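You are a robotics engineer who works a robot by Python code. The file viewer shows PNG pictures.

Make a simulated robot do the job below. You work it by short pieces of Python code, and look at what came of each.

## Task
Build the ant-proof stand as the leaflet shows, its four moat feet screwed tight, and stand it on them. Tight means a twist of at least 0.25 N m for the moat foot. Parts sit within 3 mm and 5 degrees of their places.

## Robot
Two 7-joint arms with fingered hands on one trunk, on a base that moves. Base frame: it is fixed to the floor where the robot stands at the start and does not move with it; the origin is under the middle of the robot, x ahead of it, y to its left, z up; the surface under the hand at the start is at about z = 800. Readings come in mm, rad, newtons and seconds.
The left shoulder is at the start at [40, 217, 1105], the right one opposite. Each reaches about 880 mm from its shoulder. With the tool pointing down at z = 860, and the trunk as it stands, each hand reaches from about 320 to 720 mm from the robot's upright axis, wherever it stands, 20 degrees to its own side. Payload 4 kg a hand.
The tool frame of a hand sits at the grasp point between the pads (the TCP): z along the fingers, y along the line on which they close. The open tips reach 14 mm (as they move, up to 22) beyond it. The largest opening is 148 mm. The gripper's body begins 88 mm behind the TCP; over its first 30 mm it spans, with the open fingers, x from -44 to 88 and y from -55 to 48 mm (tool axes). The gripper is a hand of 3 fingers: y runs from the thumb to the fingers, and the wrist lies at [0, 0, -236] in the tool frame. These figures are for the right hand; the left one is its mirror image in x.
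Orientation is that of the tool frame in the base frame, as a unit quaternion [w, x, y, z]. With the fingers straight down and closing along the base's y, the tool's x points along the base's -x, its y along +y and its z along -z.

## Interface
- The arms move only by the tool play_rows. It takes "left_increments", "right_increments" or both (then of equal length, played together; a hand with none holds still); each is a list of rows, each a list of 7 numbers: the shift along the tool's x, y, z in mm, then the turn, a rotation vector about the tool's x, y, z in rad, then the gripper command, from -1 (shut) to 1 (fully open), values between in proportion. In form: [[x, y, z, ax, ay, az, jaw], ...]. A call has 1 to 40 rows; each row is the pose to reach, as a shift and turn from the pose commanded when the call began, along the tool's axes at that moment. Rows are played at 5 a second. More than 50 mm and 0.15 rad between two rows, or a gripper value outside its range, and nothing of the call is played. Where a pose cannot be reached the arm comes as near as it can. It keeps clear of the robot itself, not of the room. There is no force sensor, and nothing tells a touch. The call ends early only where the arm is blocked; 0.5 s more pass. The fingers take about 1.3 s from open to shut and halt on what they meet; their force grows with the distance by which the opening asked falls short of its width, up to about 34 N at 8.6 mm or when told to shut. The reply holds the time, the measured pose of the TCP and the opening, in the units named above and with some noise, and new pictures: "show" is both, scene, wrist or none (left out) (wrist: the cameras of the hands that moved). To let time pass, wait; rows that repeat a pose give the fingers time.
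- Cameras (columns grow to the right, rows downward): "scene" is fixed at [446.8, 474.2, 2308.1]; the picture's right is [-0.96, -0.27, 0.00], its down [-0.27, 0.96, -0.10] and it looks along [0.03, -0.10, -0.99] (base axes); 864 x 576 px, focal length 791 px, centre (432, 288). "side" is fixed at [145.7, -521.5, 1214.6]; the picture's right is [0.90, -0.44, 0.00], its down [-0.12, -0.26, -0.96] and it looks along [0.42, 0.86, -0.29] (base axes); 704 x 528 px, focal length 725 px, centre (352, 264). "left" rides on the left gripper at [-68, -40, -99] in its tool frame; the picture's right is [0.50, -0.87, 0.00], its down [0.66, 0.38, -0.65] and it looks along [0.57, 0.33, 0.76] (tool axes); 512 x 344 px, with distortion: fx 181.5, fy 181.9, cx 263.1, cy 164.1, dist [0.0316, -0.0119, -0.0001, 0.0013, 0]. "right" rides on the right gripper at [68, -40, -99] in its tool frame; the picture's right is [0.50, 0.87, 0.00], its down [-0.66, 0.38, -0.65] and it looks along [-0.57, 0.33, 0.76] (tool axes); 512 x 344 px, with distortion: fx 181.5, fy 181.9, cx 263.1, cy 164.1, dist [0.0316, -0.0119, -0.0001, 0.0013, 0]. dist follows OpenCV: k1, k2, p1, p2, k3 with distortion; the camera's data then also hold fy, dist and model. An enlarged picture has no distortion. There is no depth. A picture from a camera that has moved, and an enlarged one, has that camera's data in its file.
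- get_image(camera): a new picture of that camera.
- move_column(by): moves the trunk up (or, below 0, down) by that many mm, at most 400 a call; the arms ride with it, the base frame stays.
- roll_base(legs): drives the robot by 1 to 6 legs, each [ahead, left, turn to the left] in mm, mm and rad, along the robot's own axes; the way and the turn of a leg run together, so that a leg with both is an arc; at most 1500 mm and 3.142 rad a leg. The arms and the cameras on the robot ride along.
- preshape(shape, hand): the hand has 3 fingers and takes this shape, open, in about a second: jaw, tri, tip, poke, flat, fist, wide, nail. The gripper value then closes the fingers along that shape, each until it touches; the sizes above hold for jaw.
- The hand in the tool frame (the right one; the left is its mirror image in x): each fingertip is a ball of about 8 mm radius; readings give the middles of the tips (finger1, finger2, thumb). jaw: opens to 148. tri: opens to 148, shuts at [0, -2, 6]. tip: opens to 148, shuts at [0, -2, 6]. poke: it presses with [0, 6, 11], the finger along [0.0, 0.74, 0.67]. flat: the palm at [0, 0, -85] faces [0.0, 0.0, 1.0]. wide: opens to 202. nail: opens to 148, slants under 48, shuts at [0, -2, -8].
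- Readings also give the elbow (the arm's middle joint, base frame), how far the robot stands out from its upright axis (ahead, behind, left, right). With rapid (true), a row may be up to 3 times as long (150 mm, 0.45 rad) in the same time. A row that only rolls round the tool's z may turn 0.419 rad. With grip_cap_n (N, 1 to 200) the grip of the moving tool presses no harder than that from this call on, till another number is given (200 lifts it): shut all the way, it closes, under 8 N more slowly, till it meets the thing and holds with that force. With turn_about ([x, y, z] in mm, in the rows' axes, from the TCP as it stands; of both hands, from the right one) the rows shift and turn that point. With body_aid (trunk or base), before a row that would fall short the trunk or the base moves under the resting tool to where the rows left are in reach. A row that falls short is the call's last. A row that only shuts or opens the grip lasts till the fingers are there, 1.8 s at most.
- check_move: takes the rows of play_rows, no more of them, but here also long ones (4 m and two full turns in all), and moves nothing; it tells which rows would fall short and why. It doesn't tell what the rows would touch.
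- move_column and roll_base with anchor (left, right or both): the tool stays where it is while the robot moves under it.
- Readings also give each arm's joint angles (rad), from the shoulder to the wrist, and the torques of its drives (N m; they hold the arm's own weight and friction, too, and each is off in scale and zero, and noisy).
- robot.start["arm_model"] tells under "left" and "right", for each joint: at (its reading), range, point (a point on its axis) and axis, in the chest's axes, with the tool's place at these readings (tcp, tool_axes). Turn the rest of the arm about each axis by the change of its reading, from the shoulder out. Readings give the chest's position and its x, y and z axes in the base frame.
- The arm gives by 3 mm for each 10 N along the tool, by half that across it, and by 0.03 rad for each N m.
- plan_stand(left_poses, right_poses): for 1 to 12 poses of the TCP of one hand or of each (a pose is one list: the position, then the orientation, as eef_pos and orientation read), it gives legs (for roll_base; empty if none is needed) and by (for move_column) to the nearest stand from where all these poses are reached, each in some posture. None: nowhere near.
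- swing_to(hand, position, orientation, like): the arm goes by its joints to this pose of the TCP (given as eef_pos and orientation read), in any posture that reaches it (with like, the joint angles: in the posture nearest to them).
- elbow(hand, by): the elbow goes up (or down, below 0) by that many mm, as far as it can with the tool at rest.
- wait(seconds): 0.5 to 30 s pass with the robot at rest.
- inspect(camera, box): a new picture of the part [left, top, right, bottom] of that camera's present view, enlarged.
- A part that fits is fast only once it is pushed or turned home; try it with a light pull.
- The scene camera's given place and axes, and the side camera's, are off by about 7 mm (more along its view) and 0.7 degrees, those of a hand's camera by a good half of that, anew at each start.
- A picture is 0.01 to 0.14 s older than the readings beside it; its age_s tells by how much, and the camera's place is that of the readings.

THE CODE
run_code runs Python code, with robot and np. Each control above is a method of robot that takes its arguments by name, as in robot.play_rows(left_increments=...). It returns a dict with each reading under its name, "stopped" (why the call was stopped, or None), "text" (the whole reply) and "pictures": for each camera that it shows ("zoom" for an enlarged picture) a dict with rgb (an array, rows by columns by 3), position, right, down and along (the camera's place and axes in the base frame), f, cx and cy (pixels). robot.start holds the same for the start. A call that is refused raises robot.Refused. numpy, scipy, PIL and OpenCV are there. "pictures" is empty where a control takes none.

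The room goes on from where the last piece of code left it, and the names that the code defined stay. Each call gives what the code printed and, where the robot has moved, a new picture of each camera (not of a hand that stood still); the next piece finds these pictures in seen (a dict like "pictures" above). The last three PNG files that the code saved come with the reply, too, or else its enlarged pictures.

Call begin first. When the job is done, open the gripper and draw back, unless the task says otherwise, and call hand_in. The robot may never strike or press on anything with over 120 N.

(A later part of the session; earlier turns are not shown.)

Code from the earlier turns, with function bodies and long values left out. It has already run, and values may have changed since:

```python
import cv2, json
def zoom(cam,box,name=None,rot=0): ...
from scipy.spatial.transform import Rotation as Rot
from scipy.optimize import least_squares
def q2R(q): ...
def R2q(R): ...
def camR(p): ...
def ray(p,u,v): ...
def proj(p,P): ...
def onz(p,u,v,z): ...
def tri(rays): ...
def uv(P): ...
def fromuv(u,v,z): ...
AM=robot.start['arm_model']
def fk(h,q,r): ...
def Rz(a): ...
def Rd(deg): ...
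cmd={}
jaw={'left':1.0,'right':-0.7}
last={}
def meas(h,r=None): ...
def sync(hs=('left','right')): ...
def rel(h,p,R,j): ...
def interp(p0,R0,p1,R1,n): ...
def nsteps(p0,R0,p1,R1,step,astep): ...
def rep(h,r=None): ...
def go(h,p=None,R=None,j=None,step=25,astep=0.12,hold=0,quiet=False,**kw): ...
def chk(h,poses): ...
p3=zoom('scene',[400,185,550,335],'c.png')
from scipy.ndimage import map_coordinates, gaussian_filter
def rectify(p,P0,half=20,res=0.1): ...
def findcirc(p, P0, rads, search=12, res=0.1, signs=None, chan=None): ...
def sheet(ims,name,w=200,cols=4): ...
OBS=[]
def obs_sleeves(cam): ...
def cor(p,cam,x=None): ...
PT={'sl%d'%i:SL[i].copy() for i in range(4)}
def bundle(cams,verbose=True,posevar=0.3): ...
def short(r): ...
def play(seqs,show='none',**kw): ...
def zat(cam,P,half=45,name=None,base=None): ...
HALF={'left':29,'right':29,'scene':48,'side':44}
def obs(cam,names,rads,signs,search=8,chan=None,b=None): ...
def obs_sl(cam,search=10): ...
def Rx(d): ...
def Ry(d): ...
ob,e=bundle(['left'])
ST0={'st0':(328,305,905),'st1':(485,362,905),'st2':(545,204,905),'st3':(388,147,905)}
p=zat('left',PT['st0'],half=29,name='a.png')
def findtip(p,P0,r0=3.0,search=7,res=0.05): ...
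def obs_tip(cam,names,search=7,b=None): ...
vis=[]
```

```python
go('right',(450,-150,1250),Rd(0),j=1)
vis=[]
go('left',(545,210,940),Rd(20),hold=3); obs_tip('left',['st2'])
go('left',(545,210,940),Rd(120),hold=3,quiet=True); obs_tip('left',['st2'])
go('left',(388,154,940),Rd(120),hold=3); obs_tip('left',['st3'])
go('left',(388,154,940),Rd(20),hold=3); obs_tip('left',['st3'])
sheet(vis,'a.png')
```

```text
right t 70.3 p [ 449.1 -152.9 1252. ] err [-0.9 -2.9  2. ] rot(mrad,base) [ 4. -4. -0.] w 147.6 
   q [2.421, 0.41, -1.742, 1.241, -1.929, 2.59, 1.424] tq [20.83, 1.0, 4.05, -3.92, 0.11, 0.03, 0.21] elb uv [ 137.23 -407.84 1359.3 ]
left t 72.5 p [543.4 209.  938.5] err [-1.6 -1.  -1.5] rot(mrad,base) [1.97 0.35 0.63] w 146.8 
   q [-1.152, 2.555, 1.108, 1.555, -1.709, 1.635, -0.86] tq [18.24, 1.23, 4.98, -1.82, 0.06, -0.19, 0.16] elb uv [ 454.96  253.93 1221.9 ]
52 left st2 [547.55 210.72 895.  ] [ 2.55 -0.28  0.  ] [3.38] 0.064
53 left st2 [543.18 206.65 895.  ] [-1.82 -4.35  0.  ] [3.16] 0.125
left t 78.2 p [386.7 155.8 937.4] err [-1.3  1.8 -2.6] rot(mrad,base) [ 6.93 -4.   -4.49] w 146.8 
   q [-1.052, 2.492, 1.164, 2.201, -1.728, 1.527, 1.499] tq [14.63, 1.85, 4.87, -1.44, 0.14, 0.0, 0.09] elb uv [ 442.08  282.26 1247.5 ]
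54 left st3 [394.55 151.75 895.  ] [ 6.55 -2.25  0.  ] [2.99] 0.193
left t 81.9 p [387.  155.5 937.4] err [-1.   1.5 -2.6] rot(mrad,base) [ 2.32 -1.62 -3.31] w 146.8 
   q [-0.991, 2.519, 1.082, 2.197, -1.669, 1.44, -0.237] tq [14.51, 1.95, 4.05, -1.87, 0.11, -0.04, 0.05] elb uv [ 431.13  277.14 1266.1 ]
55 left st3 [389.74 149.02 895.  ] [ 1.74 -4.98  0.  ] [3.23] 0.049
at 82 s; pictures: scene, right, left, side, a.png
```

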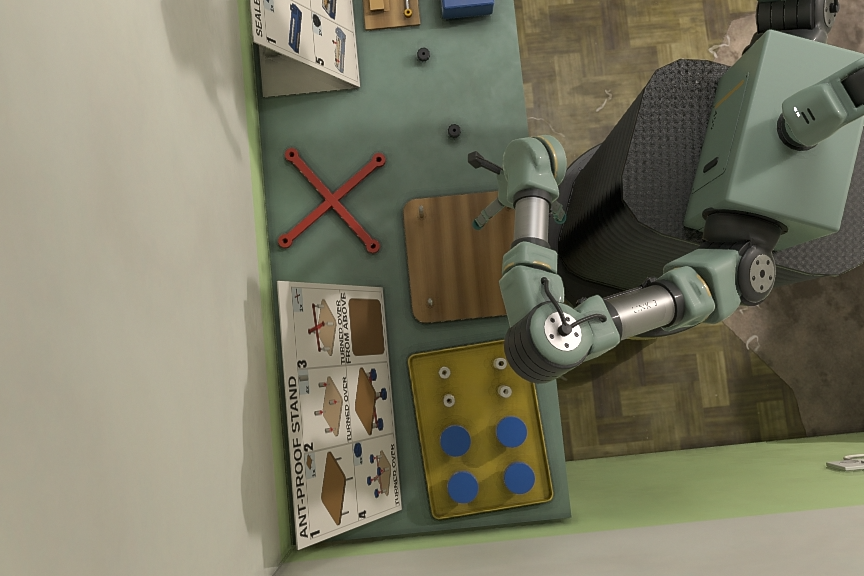

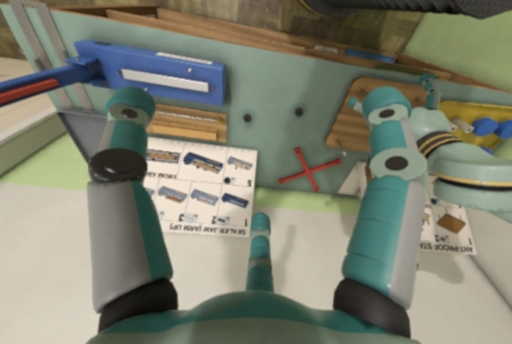

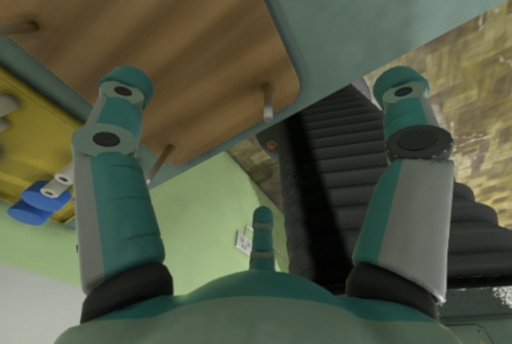

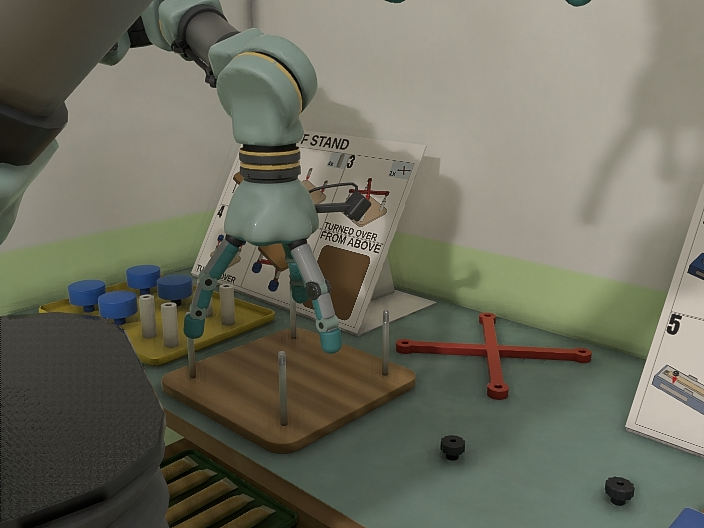

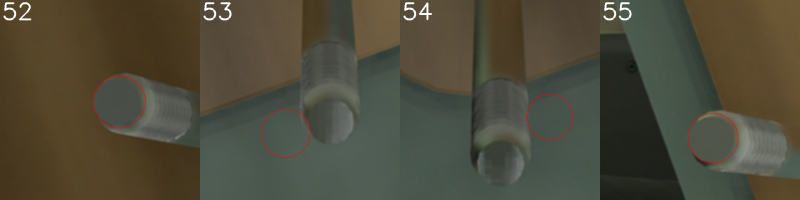

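```python
OBS[53]['bad']=True;OBS[54]['bad']=True
go('left',(430,280,960),Rd(20),quiet=True)
r=robot.move_column(by=100); print(r['text']); sync()
def chk(h,poses,v=True):
    r=robot.check_move(**{h+'_increments':[rel(h,np.array(p,float),R,jaw[h]) for p,R in poses]})
    t=r['text'].split('\n')[0]
    if v: print(np.array(poses[-1][0]),t[:330])
    return 'every row' in t
for P in [(547,210),(389,149),(326,309),(487,368),(338,670),(245,630),(717,222)]:
    chk('left',[((*P,980),Rd(20)),((*P,900),Rd(20)),((*P,840),Rd(20))])
```

```text
t: 85.7
left_eef_pos: [430.6, 279.8, 1056.9]
left_orientation: [0.001, -0.172, 0.985, 0.001]
left_gripper_width: 146.8
left_shape: jaw
left_fingertips: [[-69.9, 40.8, 5.8], [71.5, 41.7, 6.4], [0.8, -82.3, 6.0]]
left_joint angles: [-0.867, 2.258, 0.92, 2.021, -1.689, 1.588, -0.744]
left_joint torques: [14.41, 4.86, 4.82, -1.55, 0.19, 0.03, 0.03]
left_elbow: [240.8, 485.5, 1352.7]
right_eef_pos: [449.7, -151.0, 1349.6]
right_orientation: [0.002, 0.0, 1.0, 0.002]
right_gripper_width: 147.6
right_shape: jaw
right_fingertips: [[70.8, 41.3, 5.0], [-71.0, 41.6, 6.8], [-0.6, -81.8, 5.5]]
right_joint angles: [2.435, 0.407, -1.77, 1.241, -1.89, 2.56, 1.438]
right_joint torques: [20.75, 0.88, 4.36, -4.09, 0.21, 0.01, 0.19]
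right_elbow: [267.5, -333.1, 1461.9]
trunk travel left (down, up): [-375.0, 131.0]
robot x, y, heading: [4.1, 0.9, 0.0]
stands out: [536.0, 276.0, 563.0, 408.0]
chest position: [4.6, 1.0, 1203.1]
chest axes: [[1.0, 0.0, -0.0043], [0.0, 1.0, -0.0008], [0.0043, 0.0008, 1.0]]
[547 210 840] left hand would fall short: row 1, 2, 3 (row 1: joint 1, 2 at its end (1 is at the shoulder); short by 16.0 mm and 0.0 rad; another posture of the arm reaches the last pose; with body_aid the robot looks for a place from which the rows are in reach)
[389 149 840] left hand would fall short: row 2, 3 (row 2: joint 1, 2 at its end (1 is at the shoulder); short by 59.0 mm and 0.0 rad; another posture of the arm reaches the last pose; with body_aid the robot looks for a place from which the rows are in reach)
[326 309 840] every row is in reach
[487 368 840] every row is in reach
[338 670 840] every row is in reach
[245 630 840] every row is in reach
[717 222 840] left hand would fall short: row 1, 2, 3 (row 1: joint 1, 2 at its end (1 is at the shoulder); short by 153.0 mm and 0.0 rad; no clear posture reaches the last pose from here; it does with the base 100.0 mm ahead and 0.0 to the left; it does with the tool turned by [0.175, -0.489, 0.0] rad about the base axes; with body_aid the r
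at 86 s; pictures: scene, right, left, side
```

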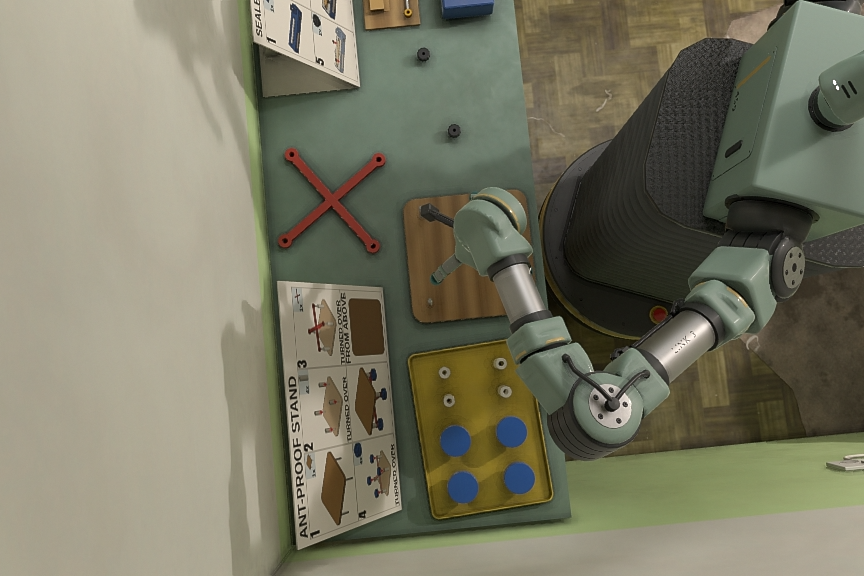

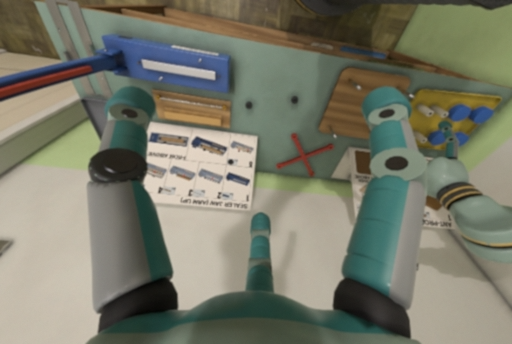

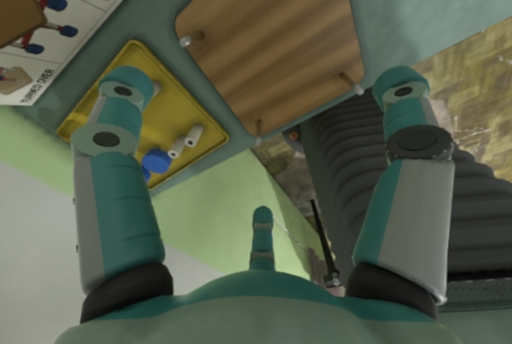

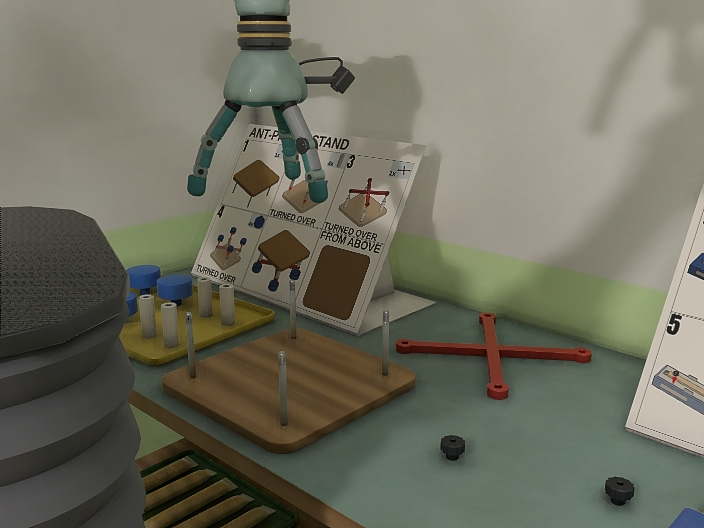

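```python
r=robot.move_column(by=-100); sync()
def fake(x,y,hd,zc=1104):
    return {'chest position':[x,y,zc],'chest axes':Rz(np.radians(hd)).T}
def ik(h,p,R,r,q0,wel=0.0,qref=None):
    lo,hi=np.array(AM[h]['range']).T
    qref=np.array(q0) if qref is None else qref
    def f(q):
        t,Rt,pts,_=fk(h,q,r)
        m=np.maximum(0,0.25-np.minimum(q-lo,hi-q))
        return np.concatenate([t-p,200*Rot.from_matrix(Rt@R.T).as_rotvec(),0.3*(q-qref),3*m])
    s=least_squares(f,np.clip(q0,lo+1e-3,hi-1e-3),bounds=(lo,hi),max_nfev=60)
    t,Rt,pts,_=fk(h,s.x,r)
    return s.x,np.linalg.norm(s.fun[:6]),pts,np.minimum(s.x-lo,hi-s.x)
q0=np.array([-0.3,2.1,0.2,1.9,-1.55,1.5,-1.0])
T={'st2':(547,210,890),'st3':(389,149,890),'st0':(326,309,890),'foot_far':(338,670,850),'foot_near':(245,630,850),'cross':(717,222,815)}
for bu,bv,hd in [(0,0,0),(0,0,-20),(55,0,-20),(55,-50,-10),(55,-100,0),(55,-100,-15)]:
    b=fromuv(bu,bv,0); r=fake(b[0],b[1],hd); print(bu,bv,hd)
    for n,P in T.items():
        q,e,pts,m=ik('left',np.array(P,float),Rd(20),r,q0)
        print('   ',n,'err %.1f'%e,'margin %.2f'%m[:6].min(),q,'elb',uv(pts[3]))
```

```text
0 0 0
    st2 err 11.0 margin 0.00 [-1.15  2.57  0.93  1.58 -1.58  1.36 -0.79] elb [ 449.93  252.17 1220.51]
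    st3 err 0.0 margin 0.00 [-1.07  2.57  0.98  2.18 -1.72  1.29 -0.16] elb [ 439.17  255.39 1247.1 ]
    st0 err 0.0 margin 0.13 [-0.63  2.18  0.42  2.38 -1.75  1.2  -0.47] elb [ 351.3   409.42 1267.41]
    foot_far err 0.0 margin 0.75 [-0.36  1.81 -0.09  1.32 -1.62  1.42 -1.91] elb [ 285.22  501.33 1176.03]
    foot_near err 0.0 margin 0.53 [ 0.14  2.04 -0.85  1.74 -1.38  1.03 -1.74] elb [ 223.46  504.09 1251.51]
    cross err 125.5 margin 0.00 [-1.15  2.57  0.67  1.43 -1.31  0.75 -0.84] elb [ 451.15  256.65 1214.12]
0 0 -20
    st2 err 0.0 margin 0.31 [-0.76  2.26  0.41  1.85 -1.5   1.2  -0.65] elb [ 485.32  229.99 1260.92]
    st3 err 0.0 margin 0.06 [-0.72  2.25  0.53  2.45 -1.78  1.18  0.06] elb [ 478.52  234.89 1271.47]
    st0 err 11.9 margin 0.00 [ 0.12  2.23 -0.61  2.51 -1.65  0.93 -0.52] elb [ 357.98  368.65 1318.04]
    foot_far err 0.0 margin 0.49 [ 0.53  2.08 -1.45  1.4  -1.13  1.08 -2.07] elb [ 325.5   442.28 1237.99]
    foot_near err 0.0 margin 0.27 [ 0.75  2.3  -1.67  1.75 -1.3   0.96 -1.91] elb [ 237.77  462.59 1264.19]
    cross err 23.8 margin 0.00 [-1.15  2.57  0.21  1.11 -0.81  0.98 -1.24] elb [ 515.56   97.16 1206.11]
55 0 -20
    st2 err 0.0 margin 0.33 [-0.71  2.23  0.41  2.06 -1.6   1.18 -0.43] elb [ 533.59  242.61 1266.7 ]
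    st3 err 19.6 margin 0.00 [-0.77  2.35  0.61  2.51 -1.7   1.14  0.19] elb [ 536.34  198.66 1282.48]
    st0 err 47.3 margin 0.00 [ 0.28  2.15 -0.7   2.51 -1.57  1.11 -0.68] elb [ 402.38  400.7  1288.45]
    foot_far err 0.0 margin 0.37 [ 0.67  2.2  -1.59  1.6  -1.22  1.   -1.98] elb [ 333.1   455.99 1253.72]
    foot_near err 0.0 margin 0.18 [ 0.64  2.39 -1.78  1.89 -1.13  0.73 -1.97] elb [ 278.62  445.75 1299.36]
    cross err 0.0 margin 0.00 [-1.15  2.51  0.37  1.24 -1.06  1.07 -1.06] elb [ 572.7   112.2  1203.95]
55 -50 -10
    st2 err 0.0 margin 0.25 [-0.82  2.32  0.53  1.99 -1.56  1.19 -0.57] elb [ 502.24  234.45 1264.97]
    st3 err 12.3 margin 0.00 [-0.81  2.35  0.67  2.51 -1.74  1.17  0.06] elb [ 500.83  222.23 1275.84]
    st0 err 26.8 margin 0.00 [ 0.12  2.16 -0.52  2.51 -1.63  1.06 -0.7 ] elb [ 354.23  384.87 1297.27]
    foot_far err 0.0 margin 0.53 [ 0.38  2.03 -1.26  1.41 -1.16  1.08 -2.12] elb [ 328.63  431.24 1237.17]
    foot_near err 0.0 margin 0.33 [ 0.64  2.23 -1.55  1.74 -1.26  0.94 -2.01] elb [ 245.39  441.88 1266.78]
    cross err 21.6 margin 0.00 [-1.15  2.57  0.45  1.3  -1.12  0.99 -1.05] elb [ 545.05  129.01 1209.8 ]
55 -100 0
    st2 err 0.0 margin 0.18 [-0.95  2.38  0.7   1.89 -1.58  1.26 -0.73] elb [ 469.15  228.45 1250.03]
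    st3 err 0.7 margin 0.00 [-0.89  2.33  0.78  2.51 -1.83  1.25 -0.08] elb [ 455.43  247.05 1258.96]
    st0 err 2.0 margin 0.00 [ 0.01  2.08 -0.32  2.51 -1.79  1.16 -0.72] elb [ 299.56  382.97 1275.43]
    foot_far err 0.0 margin 0.71 [-0.01  1.85 -0.66  1.16 -1.37  1.33 -2.24] elb [ 309.12  413.75 1189.85]
    foot_near err 0.0 margin 0.50 [ 0.36  2.06 -1.21  1.55 -1.21  1.04 -2.14] elb [ 238.46  417.65 1247.72]
    cross err 53.0 margin 0.00 [-1.15  2.57  0.58  1.39 -1.25  0.92 -1.01] elb [ 506.38  158.59 1212.15]
55 -100 -15
    st2 err 0.0 margin 0.42 [-0.56  2.09  0.28  2.09 -1.68  1.27 -0.64] elb [ 489.87  237.84 1250.69]
    st3 err 35.0 margin 0.00 [-0.53  2.1   0.34  2.51 -1.69  1.26 -0.24] elb [ 486.12  237.53 1258.11]
    st0 err 19.1 margin 0.00 [ 0.46  2.32 -1.06  2.51 -1.61  0.93 -0.94] elb [ 298.47  338.13 1318.65]
    foot_far err 0.0 margin 0.54 [ 0.63  2.03 -1.57  1.17 -1.1   1.19 -2.38] elb [ 339.5   378.55 1213.92]
    foot_near err 0.0 margin 0.29 [ 0.91  2.28 -1.76  1.52 -1.32  1.12 -2.25] elb [ 237.76  396.34 1233.15]
    cross err 0.0 margin 0.04 [-1.12  2.41  0.37  1.29 -1.14  1.07 -1.15] elb [ 558.58   93.31 1204.66]
at 88 s; pictures: scene, right, left, side
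```

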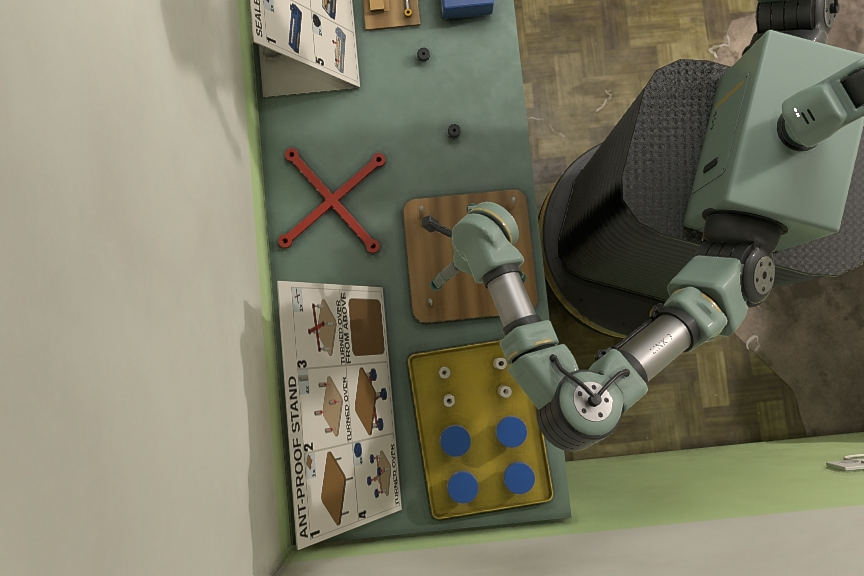

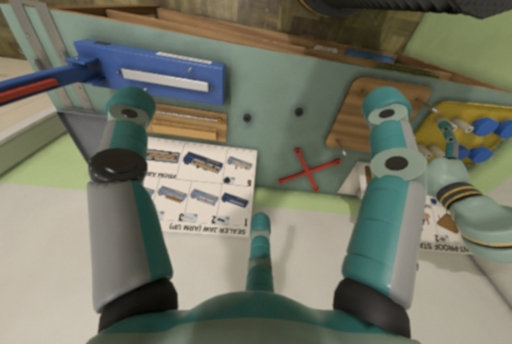

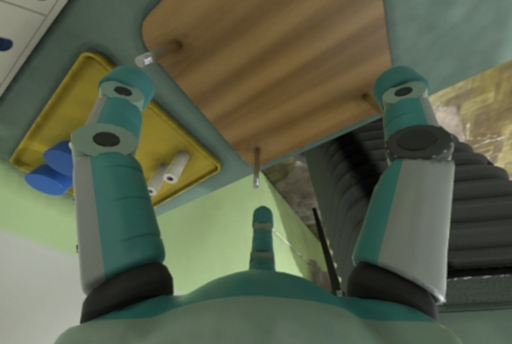

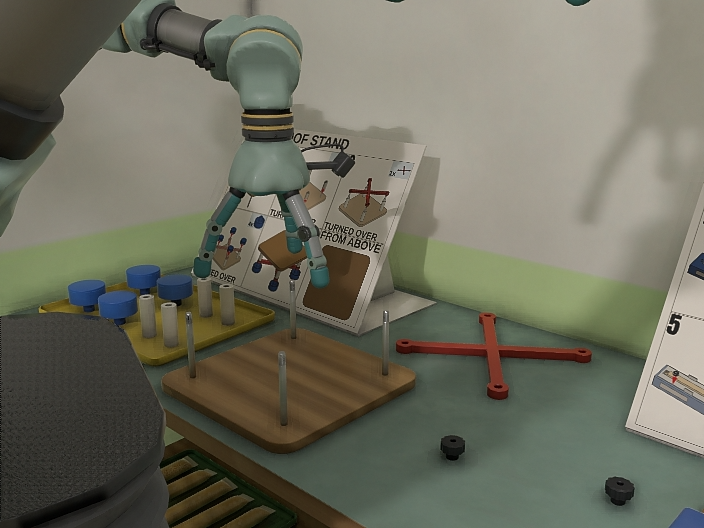

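```python
for bu,bv,hd in [(0,-30,-10),(-15,-40,-12)]:
    b=fromuv(bu,bv,0); r=fake(b[0],b[1],hd); print(bu,bv,hd,b)
    for n,P in T.items():
        q,e,pts,m=ik('left',np.array(P,float),Rd(20),r,q0)
        print('   ',n,'err %.1f'%e,'margin %.2f'%m[:6].min(),q,'elb',uv(pts[3]))
go('right',(430,-70,1280),Rd(0))
go('left',(400,380,1000),Rd(20))
def base_to(bu,bv,hd,**kw):
    x,y,h=last['r']['robot x, y, heading']; b=fromuv(bu,bv,0)
    d=Rz(h).T@np.array([b[0]-x,b[1]-y,0]); dh=np.radians(hd)-h
    legs=[]
    if np.hypot(d[0],d[1])>3: legs.append([float(d[0]),float(d[1]),0])
    if abs(dh)>0.005: legs.append([0,0,float(dh)])
    r=robot.roll_base(legs=legs,**kw); print('base',r['stopped'],r['robot x, y, heading'],r['stands out']); sync(); return r
base_to(-10,-40,-11)
for P in [(547,210),(389,149),(326,309),(487,368),(338,670),(245,630)]:
    chk('left',[((*P,980),Rd(20)),((*P,900),Rd(20)),((*P,840),Rd(20))])
```

```text
0 -30 -10 [ 10.41 -28.14   0.  ]
    st2 err 0.0 margin 0.20 [-0.94  2.37  0.63  1.74 -1.51  1.26 -0.75] elb [ 464.45  227.34 1247.49]
    st3 err 0.0 margin 0.14 [-0.86  2.32  0.72  2.37 -1.76  1.23 -0.08] elb [ 452.07  246.49 1261.19]
    st0 err 0.0 margin 0.03 [ 0.02  1.98 -0.25  2.48 -1.85  1.32 -0.59] elb [ 331.44  416.22 1244.13]
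    foot_far err 0.0 margin 0.63 [ 0.18  1.94 -0.98  1.27 -1.22  1.19 -2.1 ] elb [ 312.48  440.26 1215.73]
    foot_near err 0.0 margin 0.42 [ 0.48  2.14 -1.37  1.66 -1.22  0.96 -1.96] elb [ 237.93  453.19 1261.84]
    cross err 56.6 margin 0.00 [-1.15  2.57  0.44  1.23 -1.07  0.9  -1.08] elb [ 490.09  149.23 1209.63]
-15 -40 -12 [ -0.19 -42.72   0.  ]
    st2 err 0.0 margin 0.24 [-0.9   2.32  0.56  1.72 -1.5   1.26 -0.8 ] elb [ 452.62  219.85 1248.4 ]
    st3 err 0.0 margin 0.15 [-0.74  2.31  0.54  2.36 -1.71  1.14 -0.13] elb [ 431.1   238.19 1278.5 ]
    st0 err 0.0 margin 0.07 [ 0.11  2.06 -0.43  2.44 -1.78  1.19 -0.64] elb [ 312.3   394.34 1269.03]
    foot_far err 0.0 margin 0.65 [ 0.19  1.92 -1.03  1.16 -1.17  1.23 -2.19] elb [ 314.02  421.97 1207.  ]
    foot_near err 0.0 margin 0.44 [ 0.52  2.13 -1.42  1.58 -1.19  1.   -2.04] elb [ 235.49  439.71 1254.21]
    cross err 51.7 margin 0.00 [-1.15  2.57  0.36  1.17 -0.96  0.91 -1.17] elb [ 481.47  124.1  1208.2 ]
right t 90.0 p [ 430.   -69.4 1280.4] err [0.  0.6 0.4] rot(mrad,base) [ 0. -4.  0.] w 147.6 
   q [2.489, 0.208, -1.778, 1.094, -1.801, 2.58, 1.485] tq [18.87, 3.29, 4.1, -4.21, 0.23, -0.16, 0.32] elb uv [ 158.14 -338.06 1386.9 ]
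left t 91.6 p [400.5 379.9 999.5] err [ 0.5 -0.1 -0.5] rot(mrad,base) [ 2.32 -1.62 -3.31] w 146.8 
   q [-0.606, 2.042, 0.759, 1.967, -1.759, 1.824, -1.114] tq [11.57, 9.57, 4.99, -2.14, 0.04, -0.02, 0.05] elb uv [ 339.83  442.8  1242.7 ]
base None [1.9, -39.6, -0.184] [513.0, 276.0, 614.0, 335.0]
[547 210 840] every row is in reach
[389 149 840] every row is in reach
[326 309 840] every row is in reach
[487 368 840] every row is in reach
[338 670 840] every row is in reach
[245 630 840] every row is in reach
at 95 s; pictures: scene, right, left, side
```

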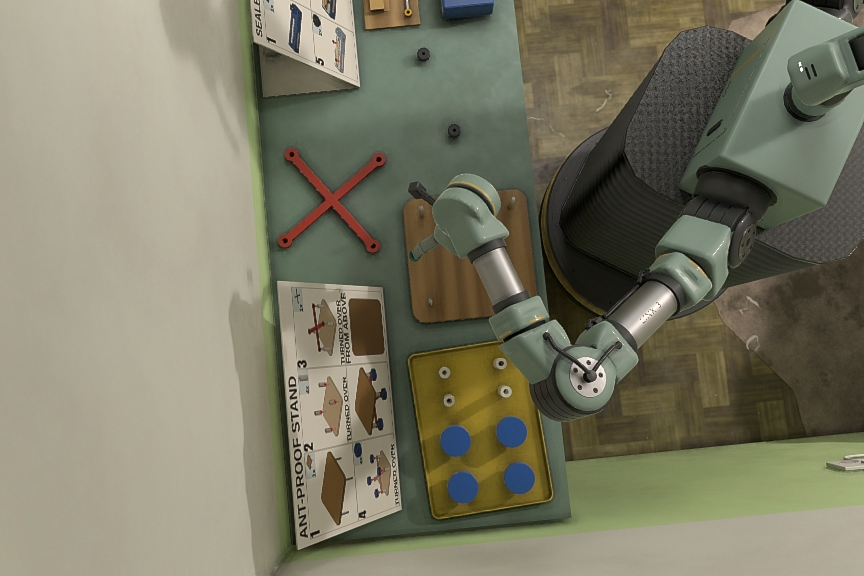

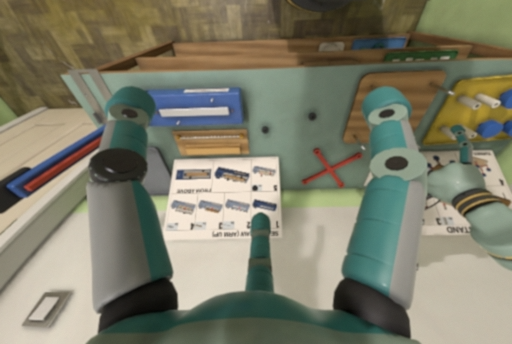

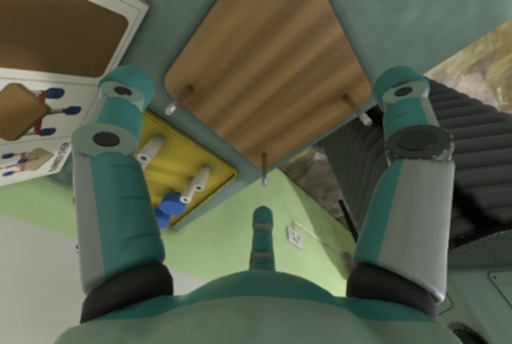

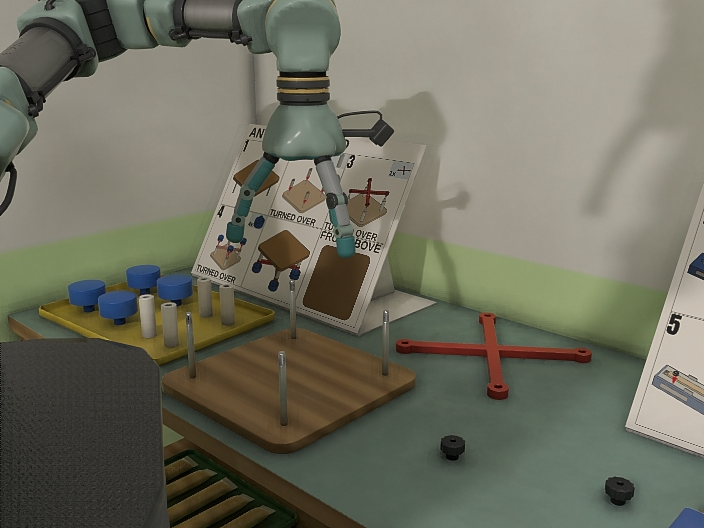

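```python
vis=[]
for n,P in {'st0':(326,308.5,896),'st1':(487,368.5,896),'st2':(548,210,896),'st3':(390,149,896)}.items(): PT[n]=np.array(P,float)
SZ={}
ims=[]
for n,(u,v) in {'st0':(189,313),'st1':(292,280),'st2':(386,311),'st3':(282,352)}.items():
    p=zoom('side',[u-58,v-20,u+59,v+68]); SZ[n]=p
    print(n,p['f'],p['rgb'].shape)
    c=p['rgb'][80:200,290:410].copy(); c=cv2.resize(c,None,fx=3,fy=3,interpolation=cv2.INTER_CUBIC); ims.append(c)
sheet(ims,'b.png',w=360,cols=2)
p=zoom('side',[133,262,250,350],'c.png'); SZ['sl']=p
go('left',(370,470,960),Rd(0),hold=3); obs_sl('left')
sheet(vis,'a.png')
```

```text
st0 4352.0 (528, 704, 3)
st1 4352.0 (528, 704, 3)
st2 4352.0 (528, 704, 3)
st3 4352.0 (528, 704, 3)
left t 97.2 p [369.7 470.9 959.3] err [-0.3  0.9 -0.7] rot(mrad,base) [-0.  4. -0.] w 146.8 
   q [-0.737, 1.377, 1.222, 1.897, -2.88, 2.889, -2.543] tq [3.46, 11.35, 4.96, 0.46, 0.05, 0.05, 0.07] elb uv [ 299.92  450.21 1065.4 ]
56 left sl0 [426.48 484.88 863.66] [ 0.02 -0.19  0.  ] [ 4.61 10.36] 0.044
57 left sl1 [406.3  531.7  863.89] [ 0.03 -0.05  0.  ] [ 4.54 10.33] 0.045
58 left sl2 [331.9  444.22 863.87] [ 0.11 -0.13  0.  ] [ 4.51 10.33] 0.046
59 left sl3 [311.87 490.86 864.16] [ 0.07 -0.19  0.  ] [ 4.52 10.31] 0.049
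at 97 s; pictures: scene, left, side, b.png, c.png, a.png
```

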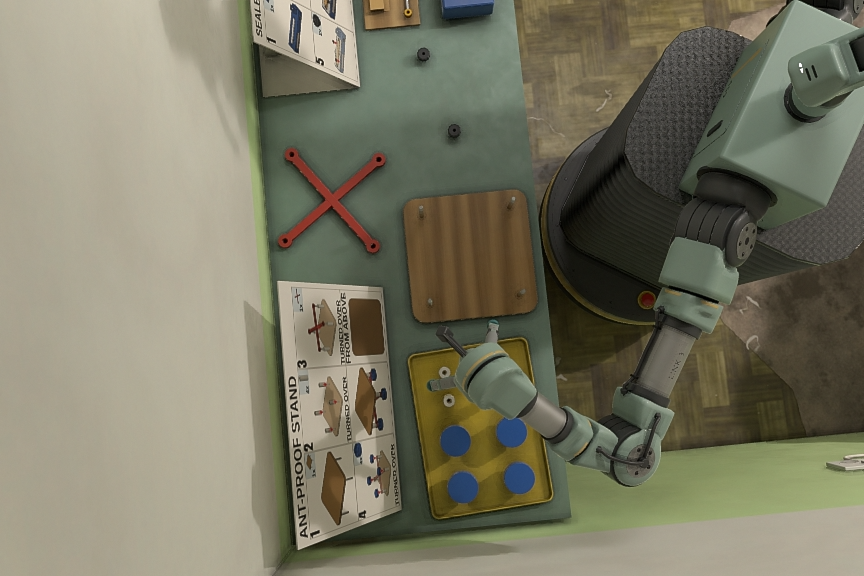

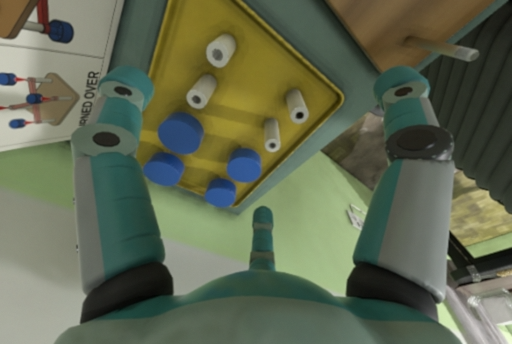

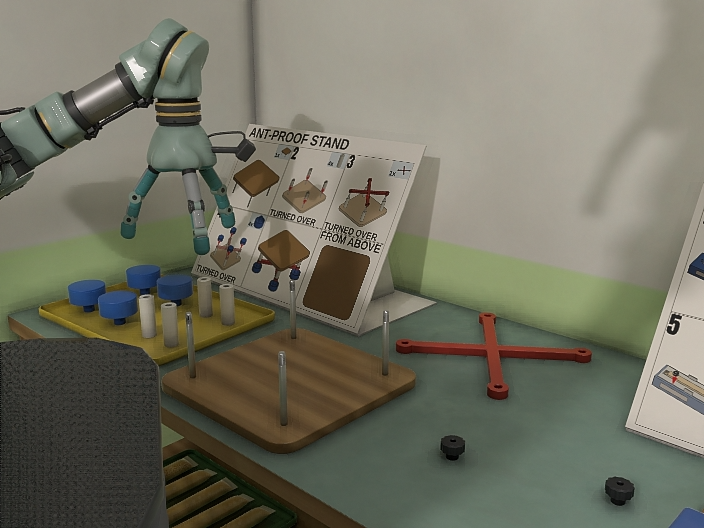

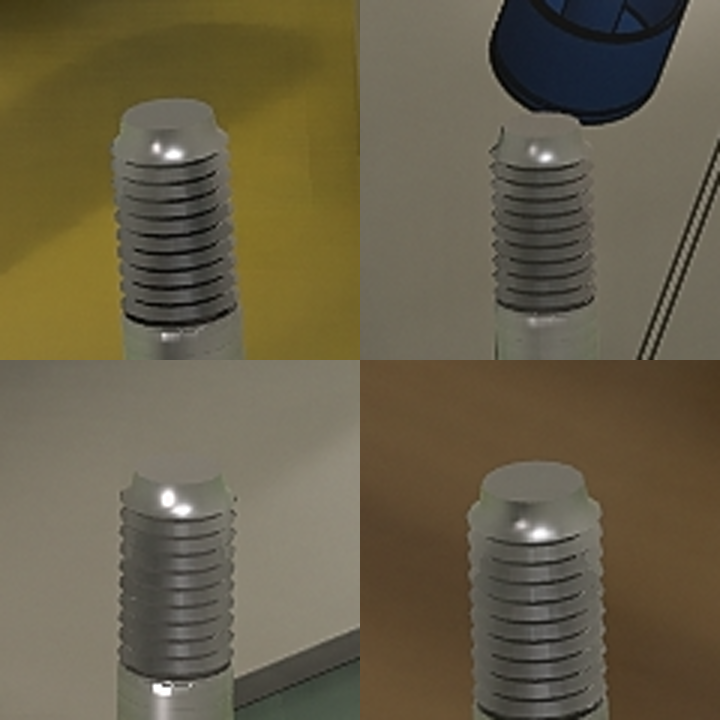

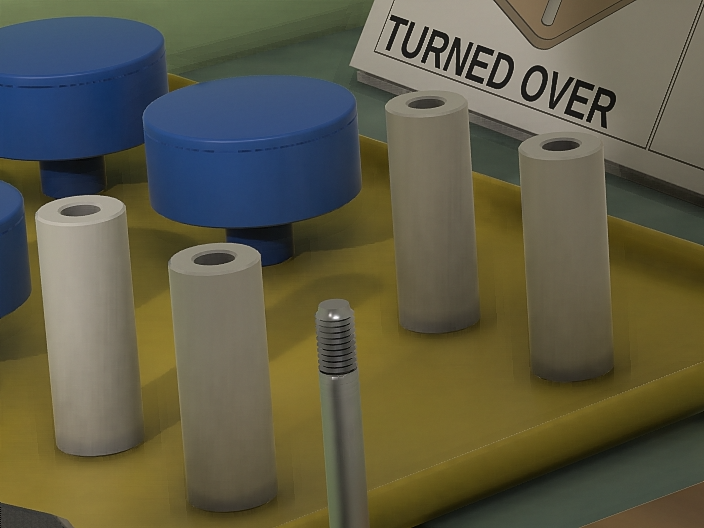

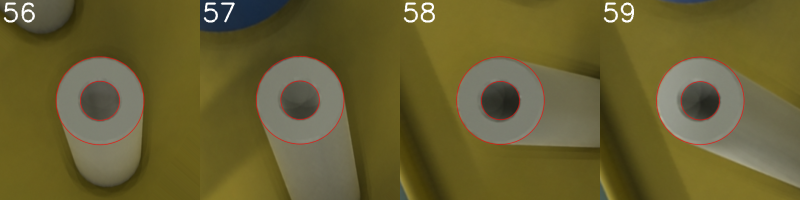

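```python
def addobs(cam,name,p,px): OBS.append(dict(cam=cam,name=name,p={k:v for k,v in p.items() if k!='rgb'},px=np.array(px,float)))
for n,(a,b) in {'st0':(167,113),'st1':(181,124),'st2':(175,110),'st3':(173,121)}.items(): addobs('side',n,SZ[n],(290+(a-1)/3,80+(b-1)/3))
for n,px in {'sl3':(80.5,210.5),'sl2':(214,258.5),'sl1':(426,103),'sl0':(561,145)}.items(): addobs('side',n,SZ['sl'],px)
for n,px in {'st2':(224.5,88),'st3':(580,53),'st1':(259,443),'st0':(618,408)}.items(): addobs('scene',n,p3,px)
for k in [0,1,2,3,44,45,46,47]: OBS[k]['bad']=True
r=robot.elbow(hand='left',by=180); last['r']=r; print(r['text'][:50]); rep('left')
go('left',(440,300,990),Rd(0),hold=2)
vis=[]; obs_sl('scene',12); sheet(vis,'a.png')
ob,e=bundle(['left','side','scene'])
for o,x in zip(ob,e):
    if o['cam']!='left' or o['name'][:2]=='st': print(o['cam'],o['name'],x)
S=np.array([PT['st%d'%i] for i in range(4)]); print([np.linalg.norm(S[i]-S[(i+1)%4]) for i in range(4)],np.linalg.norm(S[0]-S[2]),np.linalg.norm(S[1]-S[3]))
```

```text
t: 98.6
left_eef_pos: [369.2, 470.9, 959.3]
left_o
left t 98.6 p [369.2 470.9 959.3] err [-0.8  0.9 -0.7] rot(mrad,base) [-0.  4. -0.] w 146.8 
   q [-1.045, 1.389, 1.466, 1.897, -2.623, 2.644, -2.323] tq [3.44, 8.44, 5.28, 0.03, 0.2, -0.15, 0.12] elb uv [ 293.79  453.22 1085.1 ]
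left t 100.9 p [439.8 299.3 990.5] err [-0.2 -0.7  0.5] rot(mrad,base) [ 0.  4. -0.] w 146.8 
   q [-0.911, 1.808, 1.213, 2.023, -2.086, 2.197, -1.473] tq [9.4, 7.49, 5.21, -1.39, 0.19, -0.16, 0.06] elb uv [ 394.58  375.21 1167.5 ]
72 scene sl0 [422.37 477.44 863.66] [-4.09 -7.63  0.  ] [ 3.65 10.55] 0.108
73 scene sl1 [400.69 524.4  863.89] [-5.58 -7.35  0.  ] [ 4.53 10.41] 0.049
74 scene sl2 [331.17 434.58 863.87] [-0.62 -9.77  0.  ] [ 5.11 10.77] 0.264
75 scene sl3 [305.78 480.74 864.16] [ -6.03 -10.31   0.  ] [ 4.8  10.23] 0.099
left [ 1.91  3.42 -0.63  1.26  9.99  2.18] +- [0.49 0.57 0.75 1.89 2.48 3.34]
side [ 4.78  1.73  2.57  7.24  4.28 -2.39] +- [2.4  3.98 2.42 3.74 2.48 3.13]
scene [-5.16  4.02 -9.86  1.47  1.61 -0.58] +- [9.84 8.14 2.58 5.62 6.85 1.66]
sl0 [427.28 486.21 863.67] +- [0.23 0.26 0.57]
sl1 [405.85 533.36 863.86] +- [0.25 0.33 0.59]
sl2 [331.83 443.13 863.45] +- [0.19 0.22 0.6 ]
sl3 [310.49 490.28 863.61] +- [0.23 0.23 0.59]
st0 [329.41 307.43 899.17] +- [0.53 0.32 0.95]
st1 [488.03 368.83 899.04] +- [0.25 0.23 0.68]
st2 [548.95 210.32 898.06] +- [0.48 0.32 1.07]
st3 [390.88 148.84 898.05] +- [0.56 0.33 1.25]
rms 0.3198550421256815
left st0 [-0.21 -1.77]
left st1 [-0.26  0.01]
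left st1 [ 0.1  -0.09]
left st2 [ 0.11 -0.04]
left st3 [-0.08  0.32]
side st0 [-0.08 -0.09]
side st1 [-0.06 -0.05]
side st2 [-0.09 -0.03]
side st3 [0.24 0.11]
side sl3 [ 0.05 -0.06]
side sl2 [-0.17 -0.01]
side sl1 [0.27 0.09]
side sl0 [-0.07  0.04]
scene st2 [-0.07  0.04]
scene st3 [-0.02 -0.02]
scene st1 [-0.27  0.11]
scene st0 [ 0.71 -0.1 ]
scene sl0 [ 0.35 -0.07]
scene sl1 [ 0.03 -0.3 ]
scene sl3 [-0.41  0.45]
[np.float64(170.08496340503476), np.float64(169.814313597384), np.float64(169.60239074579832), np.float64(170.0926765385854)] 240.0546974131994 240.49053752866223
at 101 s; pictures: scene, left, side, a.png
```

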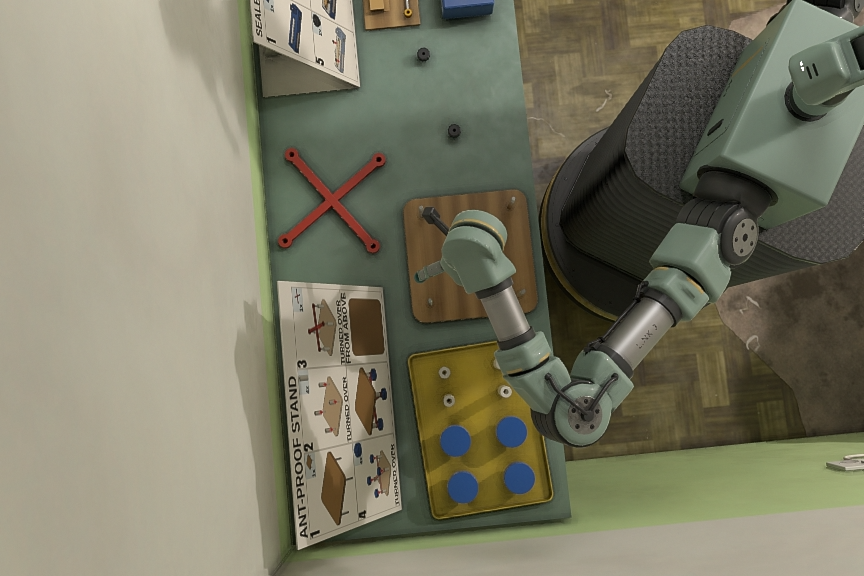

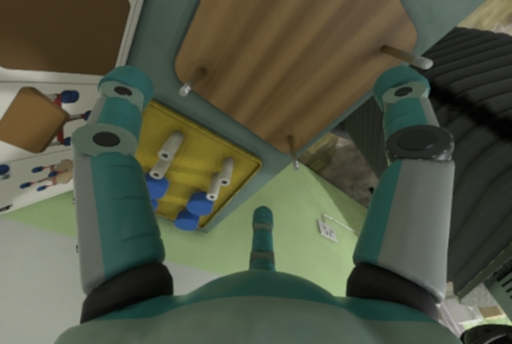

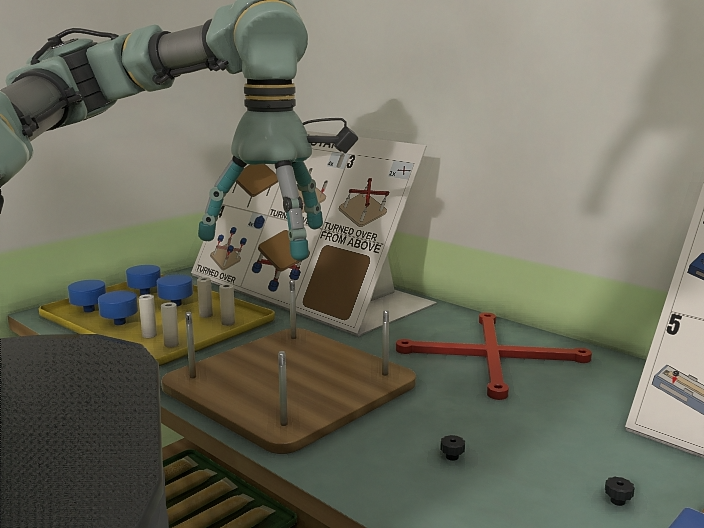

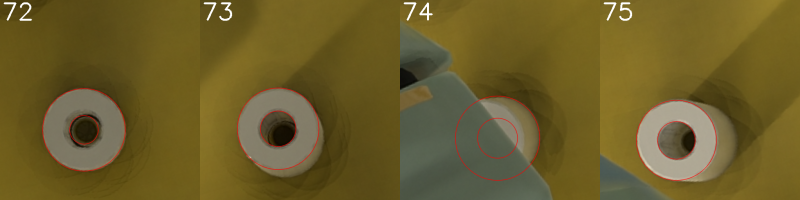

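```python
r=robot.elbow(hand='left',by=150); last['r']=r; rep('left')
def fine(h,p,R=None,tol=0.35,n=3,quiet=True):
    # bring the measured pose to (p,R)
    p=np.array(p,float); R=cmd[h][1] if R is None else R
    for i in range(n):
        r=robot.wait(seconds=0.5); last['r']=r
        pm,Rm=meas(h,r); dp=p-pm; dR=R@Rm.T
        if np.linalg.norm(dp)<tol and Rot.from_matrix(dR).magnitude()<0.004: break
        go(h,cmd[h][0]+dp,dR@cmd[h][1] if Rot.from_matrix(dR).magnitude()>=0.004 else cmd[h][1],hold=1,quiet=True)
    if not quiet: print('fine',meas(h)[0]-p)
P=PT['sl0']
go('left',(P[0],P[1],960),Rd(24),j=-0.35,hold=1)
go('left',(P[0],P[1],895),Rd(24),hold=1); fine('left',(P[0],P[1],895),Rd(24),quiet=False)
vis=[]; obs('left',['sl0'],[4.6,10.4],[1,-1],6,lambda a:a[...,2]); sheet(vis,'a.png')
```

```text
left t 103.0 p [440.  299.3 990.5] err [ 0.  -0.7  0.5] rot(mrad,base) [ 0.  4. -0.] w 146.8 
   q [-0.202, 2.232, 0.087, 2.016, -1.415, 1.4, -1.349] tq [9.32, 11.64, 3.44, -2.83, 0.22, -0.15, 0.07] elb uv [ 343.19  332.27 1319.7 ]
left t 105.5 p [425.1 485.2 961.9] err [-2.18 -1.01  1.9 ] rot(mrad,base) [-0.42  1.96 -3.68] w 46.2 
   q [0.084, 2.091, -0.419, 1.684, -1.484, 1.464, -1.497] tq [6.32, 15.09, 4.32, -2.76, 0.04, -0.13, 0.11] elb uv [ 308.19  393.31 1277.3 ]
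left t 106.6 p [427.  485.5 895.7] err [-0.28 -0.71  0.7 ] rot(mrad,base) [-0.42  1.96 -3.68] w 47.6 
   q [0.044, 1.99, -0.459, 1.721, -1.555, 1.335, -1.388] tq [6.91, 15.76, 4.45, -1.77, 0.0, -0.19, 0.14] elb uv [ 322.26  407.4  1241.7 ]
fine [0.62 0.99 0.5 ]
76 left sl0 [428.3  486.65 863.67] [1.02 0.44 0.  ] [ 4.58 10.38] 0.003
at 110 s; pictures: scene, left, side, a.png
```

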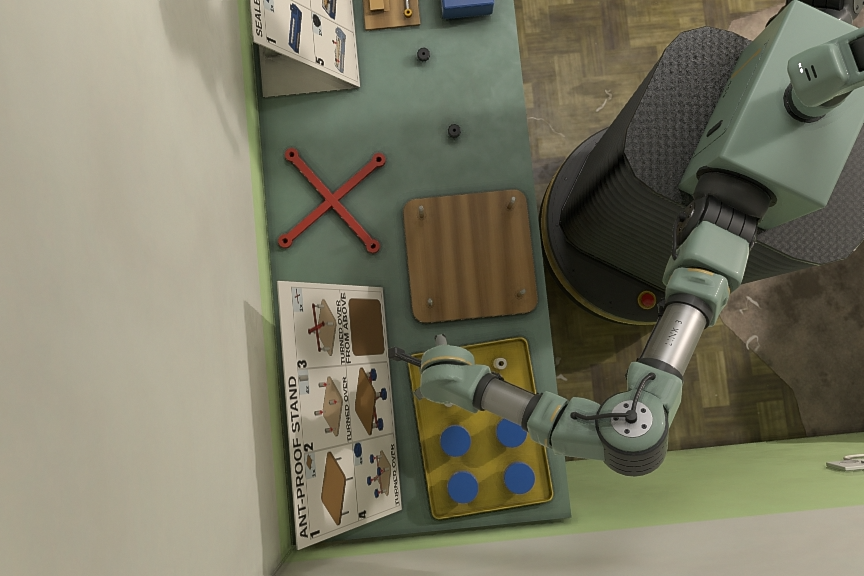

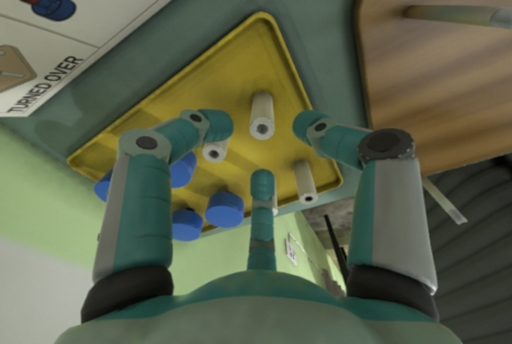

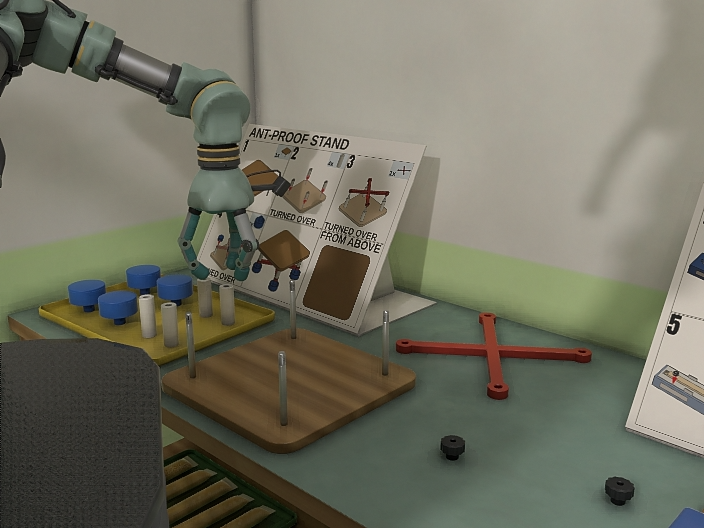

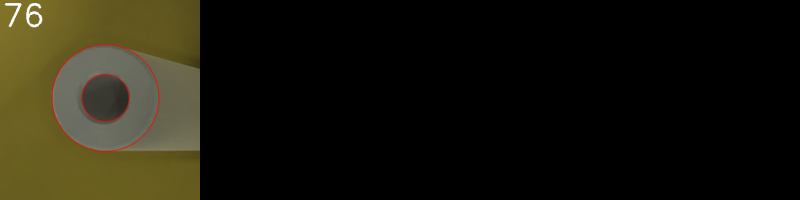

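```python
MOUNT={'left':(np.array([-68,-40,-99.]),np.array([[0.5,-0.866,0],[0.6572,0.3794,-0.6513],[0.5640,0.3257,0.7588]])),
       'right':(np.array([68,-40,-99.]),np.array([[0.5,0.866,0],[-0.6572,0.3794,-0.6513],[-0.5640,0.3257,0.7588]]))}
# refine mounts from readings
for h in ['left','right']:
    acc=[];accR=[]
    for i in range(4):
        r=robot.play_rows(**{h+'_increments':[[0,0,0,0,0,0,jaw[h]]]},show='wrist'); b=r['pictures'][h]; p,R=meas(h,r)
        acc.append(R.T@(b['position']-p)); accR.append(camR(b)@R)
    print(h,np.mean(acc,0),np.mean(accR,0)*100)
def toolpose(p,h):
    t,C=MOUNT[h]; R=camR(p).T@np.linalg.inv(C).T; u_,s_,v_=np.linalg.svd(R); R=u_@v_
    return np.array(p['position'])-R@t,R
print(toolpose(OBS[76]['p'],'left')[0],cmd['left'][0])
go('left',cmd['left'][0]+[0.3,-0.4,-38],step=10,hold=1)
r=go('left',j=-1,hold=2,grip_cap_n=12); print(r['left_fingertips'])
go('left',cmd['left'][0]+[0,0,25],step=8,hold=1); print(last['r']['left_fingertips'])
p=zoom('left',[200,100,330,200],'a.png')
p=zat('side',cmd['left'][0]+[0,0,-20],half=44,name='b.png')
```

```text
left [-67.55 -40.2  -97.11] [[ 49.94 -86.65  -0.06]
 [ 65.51  37.8  -65.42]
 [ 56.71  32.62  75.63]]
right [ 68.69 -39.3  -97.77] [[ 50.07  86.57   0.08]
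 [-65.56  37.97 -65.26]
 [-56.53  32.62  75.76]]
[427.21 486.69 893.93] [428.9  486.83 895.5 ]
left t 113.5 p [428.7 486.4 858.4] err [-0.5  -0.03  0.9 ] rot(mrad,base) [-1.93 -0.4  -2.56] w 47.6 
   q [-0.003, 1.923, -0.459, 1.716, -1.606, 1.272, -1.335] tq [6.12, 16.37, 4.62, -1.91, 0.04, -0.16, 0.13] elb uv [ 333.31  407.58 1216.8 ]
left t 115.4 p [428.7 486.4 858.1] err [-0.5  -0.03  0.6 ] rot(mrad,base) [-1.93 -0.4  -2.56] w 16.1 
   q [-0.003, 1.923, -0.459, 1.716, -1.606, 1.271, -1.335] tq [7.21, 16.54, 4.5, -1.71, 0.06, -0.12, 0.07] elb uv [ 333.31  407.58 1216.8 ]
[[-13.8, 7.6, 5.0], [13.4, 8.7, 6.4], [0.2, -13.8, 5.4]]
left t 116.9 p [429.9 487.  882.7] err [0.7  0.57 0.2 ] rot(mrad,base) [-1.93 -0.4  -2.56] w 16.1 
   q [0.023, 1.965, -0.452, 1.716, -1.573, 1.309, -1.367] tq [5.77, 16.87, 5.08, -2.25, 0.13, -0.02, 0.1] elb uv [ 331.27  405.24 1232.1 ]
[[-14.3, 8.3, 5.9], [13.4, 8.7, 6.4], [0.2, -13.8, 5.4]]
at 117 s; pictures: scene, left, side, a.png, b.png
```

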